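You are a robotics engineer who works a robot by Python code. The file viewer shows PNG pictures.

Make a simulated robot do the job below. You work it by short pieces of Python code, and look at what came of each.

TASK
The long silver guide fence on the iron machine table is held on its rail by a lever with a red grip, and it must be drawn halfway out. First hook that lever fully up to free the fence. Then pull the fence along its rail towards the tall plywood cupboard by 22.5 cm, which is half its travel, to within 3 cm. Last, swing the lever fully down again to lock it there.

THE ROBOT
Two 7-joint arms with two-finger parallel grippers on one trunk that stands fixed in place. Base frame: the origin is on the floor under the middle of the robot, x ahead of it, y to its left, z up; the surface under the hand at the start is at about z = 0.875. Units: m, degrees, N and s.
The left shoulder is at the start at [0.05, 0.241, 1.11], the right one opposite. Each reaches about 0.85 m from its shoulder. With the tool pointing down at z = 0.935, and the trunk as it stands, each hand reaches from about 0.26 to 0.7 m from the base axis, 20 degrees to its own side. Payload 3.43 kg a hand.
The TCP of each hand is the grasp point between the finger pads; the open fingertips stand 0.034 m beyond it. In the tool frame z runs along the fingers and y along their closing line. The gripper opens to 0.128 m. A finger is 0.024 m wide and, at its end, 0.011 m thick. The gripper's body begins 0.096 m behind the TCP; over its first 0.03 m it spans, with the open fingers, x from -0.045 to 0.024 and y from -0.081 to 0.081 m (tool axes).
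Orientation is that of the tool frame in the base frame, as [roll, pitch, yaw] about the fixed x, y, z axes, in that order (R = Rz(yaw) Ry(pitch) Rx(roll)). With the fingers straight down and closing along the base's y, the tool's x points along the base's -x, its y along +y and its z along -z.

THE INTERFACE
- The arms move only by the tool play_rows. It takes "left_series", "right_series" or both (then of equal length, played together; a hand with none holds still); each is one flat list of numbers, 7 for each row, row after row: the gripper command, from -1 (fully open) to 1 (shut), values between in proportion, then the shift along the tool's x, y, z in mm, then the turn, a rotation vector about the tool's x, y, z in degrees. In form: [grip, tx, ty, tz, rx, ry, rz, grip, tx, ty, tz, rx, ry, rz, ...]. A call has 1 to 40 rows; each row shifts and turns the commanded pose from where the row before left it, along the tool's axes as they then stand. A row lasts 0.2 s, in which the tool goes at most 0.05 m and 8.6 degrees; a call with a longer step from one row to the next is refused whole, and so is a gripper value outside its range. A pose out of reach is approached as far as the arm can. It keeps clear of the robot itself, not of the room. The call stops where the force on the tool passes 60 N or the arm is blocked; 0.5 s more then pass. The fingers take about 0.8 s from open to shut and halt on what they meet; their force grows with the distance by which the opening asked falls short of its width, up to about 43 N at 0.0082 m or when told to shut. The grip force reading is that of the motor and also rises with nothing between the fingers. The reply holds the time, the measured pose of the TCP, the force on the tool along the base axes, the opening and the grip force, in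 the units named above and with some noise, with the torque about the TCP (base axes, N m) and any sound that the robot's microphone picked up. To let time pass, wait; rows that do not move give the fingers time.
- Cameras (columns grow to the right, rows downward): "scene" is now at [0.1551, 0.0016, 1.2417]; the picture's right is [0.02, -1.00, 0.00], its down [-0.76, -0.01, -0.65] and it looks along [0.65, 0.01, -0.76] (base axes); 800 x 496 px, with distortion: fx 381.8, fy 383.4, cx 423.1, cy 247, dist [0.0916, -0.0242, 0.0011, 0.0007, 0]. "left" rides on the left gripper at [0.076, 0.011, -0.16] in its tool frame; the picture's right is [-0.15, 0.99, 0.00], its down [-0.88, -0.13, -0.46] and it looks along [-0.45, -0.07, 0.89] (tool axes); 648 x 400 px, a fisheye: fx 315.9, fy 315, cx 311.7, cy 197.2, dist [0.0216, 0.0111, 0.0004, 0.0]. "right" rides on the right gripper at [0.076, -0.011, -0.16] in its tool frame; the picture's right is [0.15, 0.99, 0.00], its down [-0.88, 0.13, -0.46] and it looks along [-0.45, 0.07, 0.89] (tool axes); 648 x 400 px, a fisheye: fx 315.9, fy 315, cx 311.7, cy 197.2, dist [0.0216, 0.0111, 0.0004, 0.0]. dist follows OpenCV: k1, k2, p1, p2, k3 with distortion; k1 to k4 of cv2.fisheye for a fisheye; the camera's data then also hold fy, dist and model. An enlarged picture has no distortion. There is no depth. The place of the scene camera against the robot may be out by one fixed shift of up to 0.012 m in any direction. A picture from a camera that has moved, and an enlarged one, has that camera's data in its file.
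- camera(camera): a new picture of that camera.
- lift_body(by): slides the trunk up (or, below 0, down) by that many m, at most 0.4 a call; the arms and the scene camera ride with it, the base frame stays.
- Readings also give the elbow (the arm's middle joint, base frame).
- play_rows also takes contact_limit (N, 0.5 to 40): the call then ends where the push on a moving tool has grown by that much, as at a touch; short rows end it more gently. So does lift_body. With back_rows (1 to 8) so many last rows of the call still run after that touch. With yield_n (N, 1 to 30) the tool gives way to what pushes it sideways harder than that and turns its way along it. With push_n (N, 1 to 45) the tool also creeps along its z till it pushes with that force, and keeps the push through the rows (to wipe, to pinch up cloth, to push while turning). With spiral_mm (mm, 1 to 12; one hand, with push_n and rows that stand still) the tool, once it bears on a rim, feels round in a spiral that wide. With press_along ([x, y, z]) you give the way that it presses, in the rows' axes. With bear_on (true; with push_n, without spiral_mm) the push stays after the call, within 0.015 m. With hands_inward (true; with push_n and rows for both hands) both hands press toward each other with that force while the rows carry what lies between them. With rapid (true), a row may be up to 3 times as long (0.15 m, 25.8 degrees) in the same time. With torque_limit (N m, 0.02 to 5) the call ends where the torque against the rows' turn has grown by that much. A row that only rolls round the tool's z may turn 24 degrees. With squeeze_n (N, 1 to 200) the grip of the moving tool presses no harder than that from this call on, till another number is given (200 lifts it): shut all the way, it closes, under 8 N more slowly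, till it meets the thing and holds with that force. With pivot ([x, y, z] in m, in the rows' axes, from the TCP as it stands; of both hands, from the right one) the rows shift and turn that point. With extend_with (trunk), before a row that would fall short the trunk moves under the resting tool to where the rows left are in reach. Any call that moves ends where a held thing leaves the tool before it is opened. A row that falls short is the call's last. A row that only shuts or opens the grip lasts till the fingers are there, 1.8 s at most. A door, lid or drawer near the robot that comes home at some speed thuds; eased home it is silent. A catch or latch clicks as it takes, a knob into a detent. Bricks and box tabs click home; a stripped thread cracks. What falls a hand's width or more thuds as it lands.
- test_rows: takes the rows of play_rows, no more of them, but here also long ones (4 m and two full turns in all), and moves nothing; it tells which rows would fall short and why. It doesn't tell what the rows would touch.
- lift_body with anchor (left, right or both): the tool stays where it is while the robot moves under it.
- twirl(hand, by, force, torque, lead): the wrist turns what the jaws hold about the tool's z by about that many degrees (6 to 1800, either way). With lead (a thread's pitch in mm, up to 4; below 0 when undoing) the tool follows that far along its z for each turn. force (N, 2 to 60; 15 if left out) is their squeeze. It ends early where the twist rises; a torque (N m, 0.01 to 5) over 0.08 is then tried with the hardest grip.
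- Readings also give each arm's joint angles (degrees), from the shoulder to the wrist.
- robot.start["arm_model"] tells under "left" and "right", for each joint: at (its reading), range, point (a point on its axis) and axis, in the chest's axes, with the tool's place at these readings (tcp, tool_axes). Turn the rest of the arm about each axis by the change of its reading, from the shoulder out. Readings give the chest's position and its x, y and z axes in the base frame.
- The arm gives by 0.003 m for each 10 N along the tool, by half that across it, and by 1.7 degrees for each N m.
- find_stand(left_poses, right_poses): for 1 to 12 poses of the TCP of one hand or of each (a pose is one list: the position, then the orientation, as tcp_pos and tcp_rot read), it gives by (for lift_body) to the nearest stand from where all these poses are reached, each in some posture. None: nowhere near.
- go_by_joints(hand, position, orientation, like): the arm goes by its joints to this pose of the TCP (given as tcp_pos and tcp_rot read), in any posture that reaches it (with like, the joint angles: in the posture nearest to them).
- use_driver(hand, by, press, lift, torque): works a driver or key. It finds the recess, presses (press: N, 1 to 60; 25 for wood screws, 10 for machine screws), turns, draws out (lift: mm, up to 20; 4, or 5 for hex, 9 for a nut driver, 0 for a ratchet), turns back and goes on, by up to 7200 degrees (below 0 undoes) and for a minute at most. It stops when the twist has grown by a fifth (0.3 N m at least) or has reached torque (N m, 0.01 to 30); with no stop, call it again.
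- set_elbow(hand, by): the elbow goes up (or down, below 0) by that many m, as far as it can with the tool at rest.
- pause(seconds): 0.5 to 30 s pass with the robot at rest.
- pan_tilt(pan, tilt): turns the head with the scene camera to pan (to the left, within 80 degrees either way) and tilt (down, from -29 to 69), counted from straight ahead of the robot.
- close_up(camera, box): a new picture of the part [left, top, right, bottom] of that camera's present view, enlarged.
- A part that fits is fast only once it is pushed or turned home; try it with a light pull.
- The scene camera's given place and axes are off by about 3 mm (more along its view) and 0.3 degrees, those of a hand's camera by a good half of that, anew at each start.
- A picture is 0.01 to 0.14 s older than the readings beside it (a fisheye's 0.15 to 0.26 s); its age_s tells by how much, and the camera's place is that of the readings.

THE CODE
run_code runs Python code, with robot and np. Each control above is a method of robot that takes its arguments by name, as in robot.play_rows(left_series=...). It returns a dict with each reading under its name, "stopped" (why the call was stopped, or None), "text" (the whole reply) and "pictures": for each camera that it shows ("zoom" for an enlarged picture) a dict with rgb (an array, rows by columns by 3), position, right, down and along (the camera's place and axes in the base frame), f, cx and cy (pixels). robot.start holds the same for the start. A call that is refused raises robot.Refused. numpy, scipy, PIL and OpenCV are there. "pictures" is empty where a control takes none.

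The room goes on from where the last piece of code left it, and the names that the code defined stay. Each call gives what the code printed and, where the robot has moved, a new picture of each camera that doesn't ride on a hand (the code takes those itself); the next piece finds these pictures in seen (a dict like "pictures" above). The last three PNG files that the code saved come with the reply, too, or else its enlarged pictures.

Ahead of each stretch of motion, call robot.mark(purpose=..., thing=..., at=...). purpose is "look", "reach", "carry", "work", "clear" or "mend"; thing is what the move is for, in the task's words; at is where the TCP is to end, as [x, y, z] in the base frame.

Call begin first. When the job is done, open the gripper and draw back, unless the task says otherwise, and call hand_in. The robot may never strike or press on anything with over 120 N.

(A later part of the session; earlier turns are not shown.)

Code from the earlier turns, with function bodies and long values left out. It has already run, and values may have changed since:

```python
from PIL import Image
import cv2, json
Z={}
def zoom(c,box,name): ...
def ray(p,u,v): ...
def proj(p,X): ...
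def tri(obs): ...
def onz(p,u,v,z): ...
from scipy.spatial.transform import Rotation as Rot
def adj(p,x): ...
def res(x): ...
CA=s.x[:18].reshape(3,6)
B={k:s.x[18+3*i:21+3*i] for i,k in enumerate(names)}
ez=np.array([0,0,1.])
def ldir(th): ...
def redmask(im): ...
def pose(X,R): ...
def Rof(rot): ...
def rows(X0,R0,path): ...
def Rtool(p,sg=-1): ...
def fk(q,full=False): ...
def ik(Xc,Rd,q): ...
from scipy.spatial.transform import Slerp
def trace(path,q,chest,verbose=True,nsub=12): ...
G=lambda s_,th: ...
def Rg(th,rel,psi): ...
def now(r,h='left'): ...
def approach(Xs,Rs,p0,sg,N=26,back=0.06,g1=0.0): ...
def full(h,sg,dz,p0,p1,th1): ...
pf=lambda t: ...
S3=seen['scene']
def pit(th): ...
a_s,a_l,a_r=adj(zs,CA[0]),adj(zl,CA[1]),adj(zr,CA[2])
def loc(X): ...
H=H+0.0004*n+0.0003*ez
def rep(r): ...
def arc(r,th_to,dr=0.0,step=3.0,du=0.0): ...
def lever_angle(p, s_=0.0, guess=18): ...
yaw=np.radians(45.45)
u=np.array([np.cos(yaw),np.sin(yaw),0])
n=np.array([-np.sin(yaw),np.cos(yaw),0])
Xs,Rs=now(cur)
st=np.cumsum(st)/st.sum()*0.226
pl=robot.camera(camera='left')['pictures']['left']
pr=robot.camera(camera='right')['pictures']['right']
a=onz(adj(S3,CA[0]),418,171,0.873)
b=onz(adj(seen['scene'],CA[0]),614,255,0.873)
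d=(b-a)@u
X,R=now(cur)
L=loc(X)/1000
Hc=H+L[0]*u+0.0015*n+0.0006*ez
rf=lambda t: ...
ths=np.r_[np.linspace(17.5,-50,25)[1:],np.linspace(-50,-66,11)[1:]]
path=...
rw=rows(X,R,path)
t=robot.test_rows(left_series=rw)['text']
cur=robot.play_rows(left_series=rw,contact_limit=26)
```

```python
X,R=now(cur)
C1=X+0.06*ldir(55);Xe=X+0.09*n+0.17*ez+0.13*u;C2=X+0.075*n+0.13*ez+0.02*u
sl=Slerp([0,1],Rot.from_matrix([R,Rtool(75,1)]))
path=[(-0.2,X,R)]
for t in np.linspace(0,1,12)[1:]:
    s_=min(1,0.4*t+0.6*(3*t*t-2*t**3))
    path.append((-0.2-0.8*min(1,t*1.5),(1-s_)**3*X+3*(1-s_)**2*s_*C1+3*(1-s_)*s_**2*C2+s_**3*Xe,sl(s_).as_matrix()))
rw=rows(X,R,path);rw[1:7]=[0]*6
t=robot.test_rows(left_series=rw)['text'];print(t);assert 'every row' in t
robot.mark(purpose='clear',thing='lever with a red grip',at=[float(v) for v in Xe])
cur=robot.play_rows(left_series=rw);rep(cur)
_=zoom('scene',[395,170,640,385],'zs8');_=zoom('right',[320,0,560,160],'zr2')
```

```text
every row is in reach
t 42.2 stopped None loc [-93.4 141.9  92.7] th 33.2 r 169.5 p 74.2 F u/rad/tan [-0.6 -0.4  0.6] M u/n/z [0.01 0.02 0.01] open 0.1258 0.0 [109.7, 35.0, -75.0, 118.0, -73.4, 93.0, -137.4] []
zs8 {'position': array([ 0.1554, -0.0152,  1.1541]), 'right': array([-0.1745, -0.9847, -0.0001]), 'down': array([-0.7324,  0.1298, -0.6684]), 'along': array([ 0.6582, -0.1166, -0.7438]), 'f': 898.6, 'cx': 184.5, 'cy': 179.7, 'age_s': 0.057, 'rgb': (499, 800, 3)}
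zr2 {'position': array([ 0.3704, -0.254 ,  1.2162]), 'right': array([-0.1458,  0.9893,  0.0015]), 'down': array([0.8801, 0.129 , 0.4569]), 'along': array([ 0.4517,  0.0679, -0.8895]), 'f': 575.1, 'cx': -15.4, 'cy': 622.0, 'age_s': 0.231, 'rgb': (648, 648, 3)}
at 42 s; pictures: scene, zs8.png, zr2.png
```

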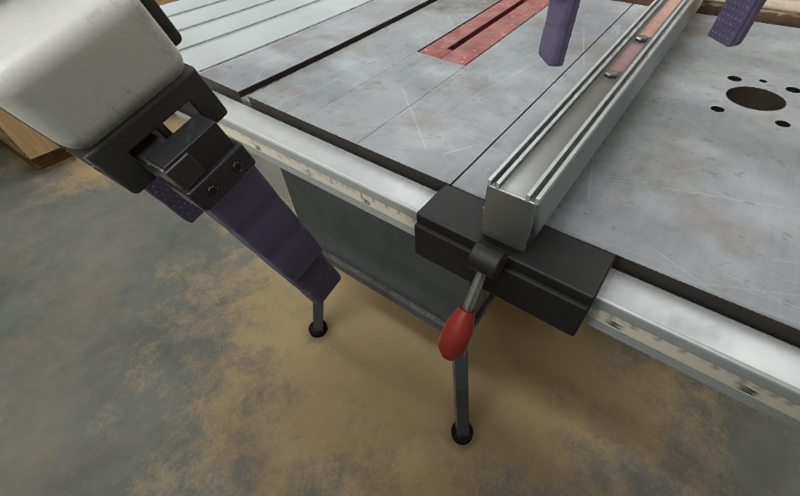

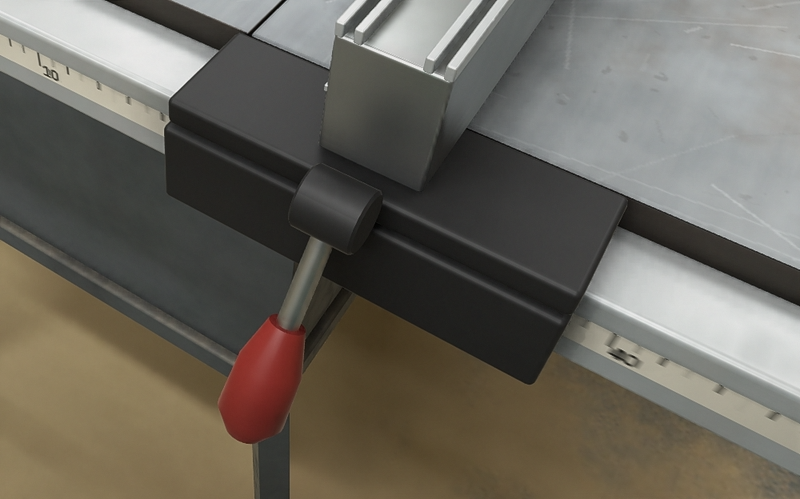

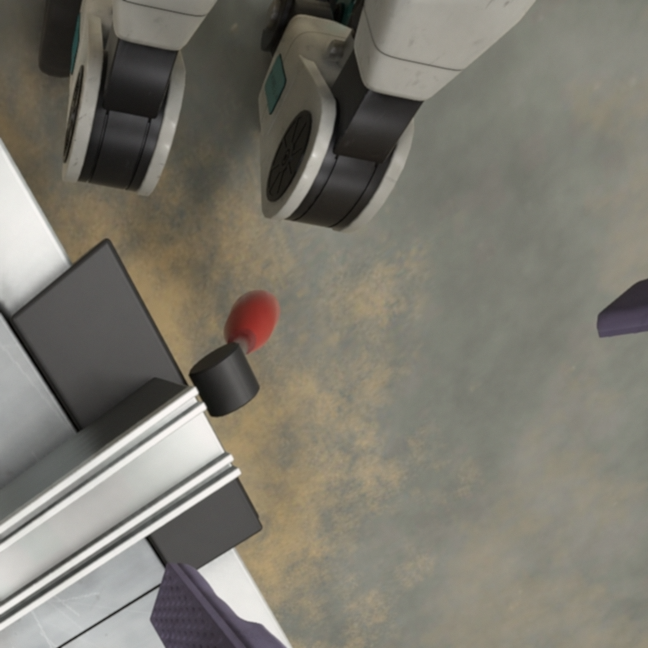

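```python
z8=adj(Z['zs8'],CA[0]);r2=adj(Z['zr2'],CA[2])
def cen(p):
    m=redmask(p['rgb']).astype(np.uint8);k,lab,st_,c=cv2.connectedComponentsWithStats(m);return c[1+np.argmax(st_[1:,4])]
h2,e=tri([(z8,335,208),(r2,224,379)]);g2,e2=tri([(z8,*cen(z8)),(r2,*cen(r2))])
g1,e1=tri([(p,*cen(p)) for p in (a_s,a_l,a_r)])
print('hub',loc(h2),e)
for g,h in ((g1,B['hub']),(g2,h2)): d=g-h;print('lever angle',np.degrees(np.arctan2(d[2],d@n)),np.linalg.norm(d))
c2,e=tri([(z8,627,200),(r2,13,318)]);print('corner shift',(c2-B['tbr'])@u,e)
```

```text
hub [-225.0029    1.7783    0.999 ] [0.0, 0.0]
lever angle -55.700665305341495 0.08369002576606749
lever angle -54.942872055636855 0.08296834095535183
corner shift -0.22576753669835786 [1.1, 1.1]
at 42 s; pictures: none, as the robot has not moved
```

Request:
hand_in()

```text
Handed in.
```

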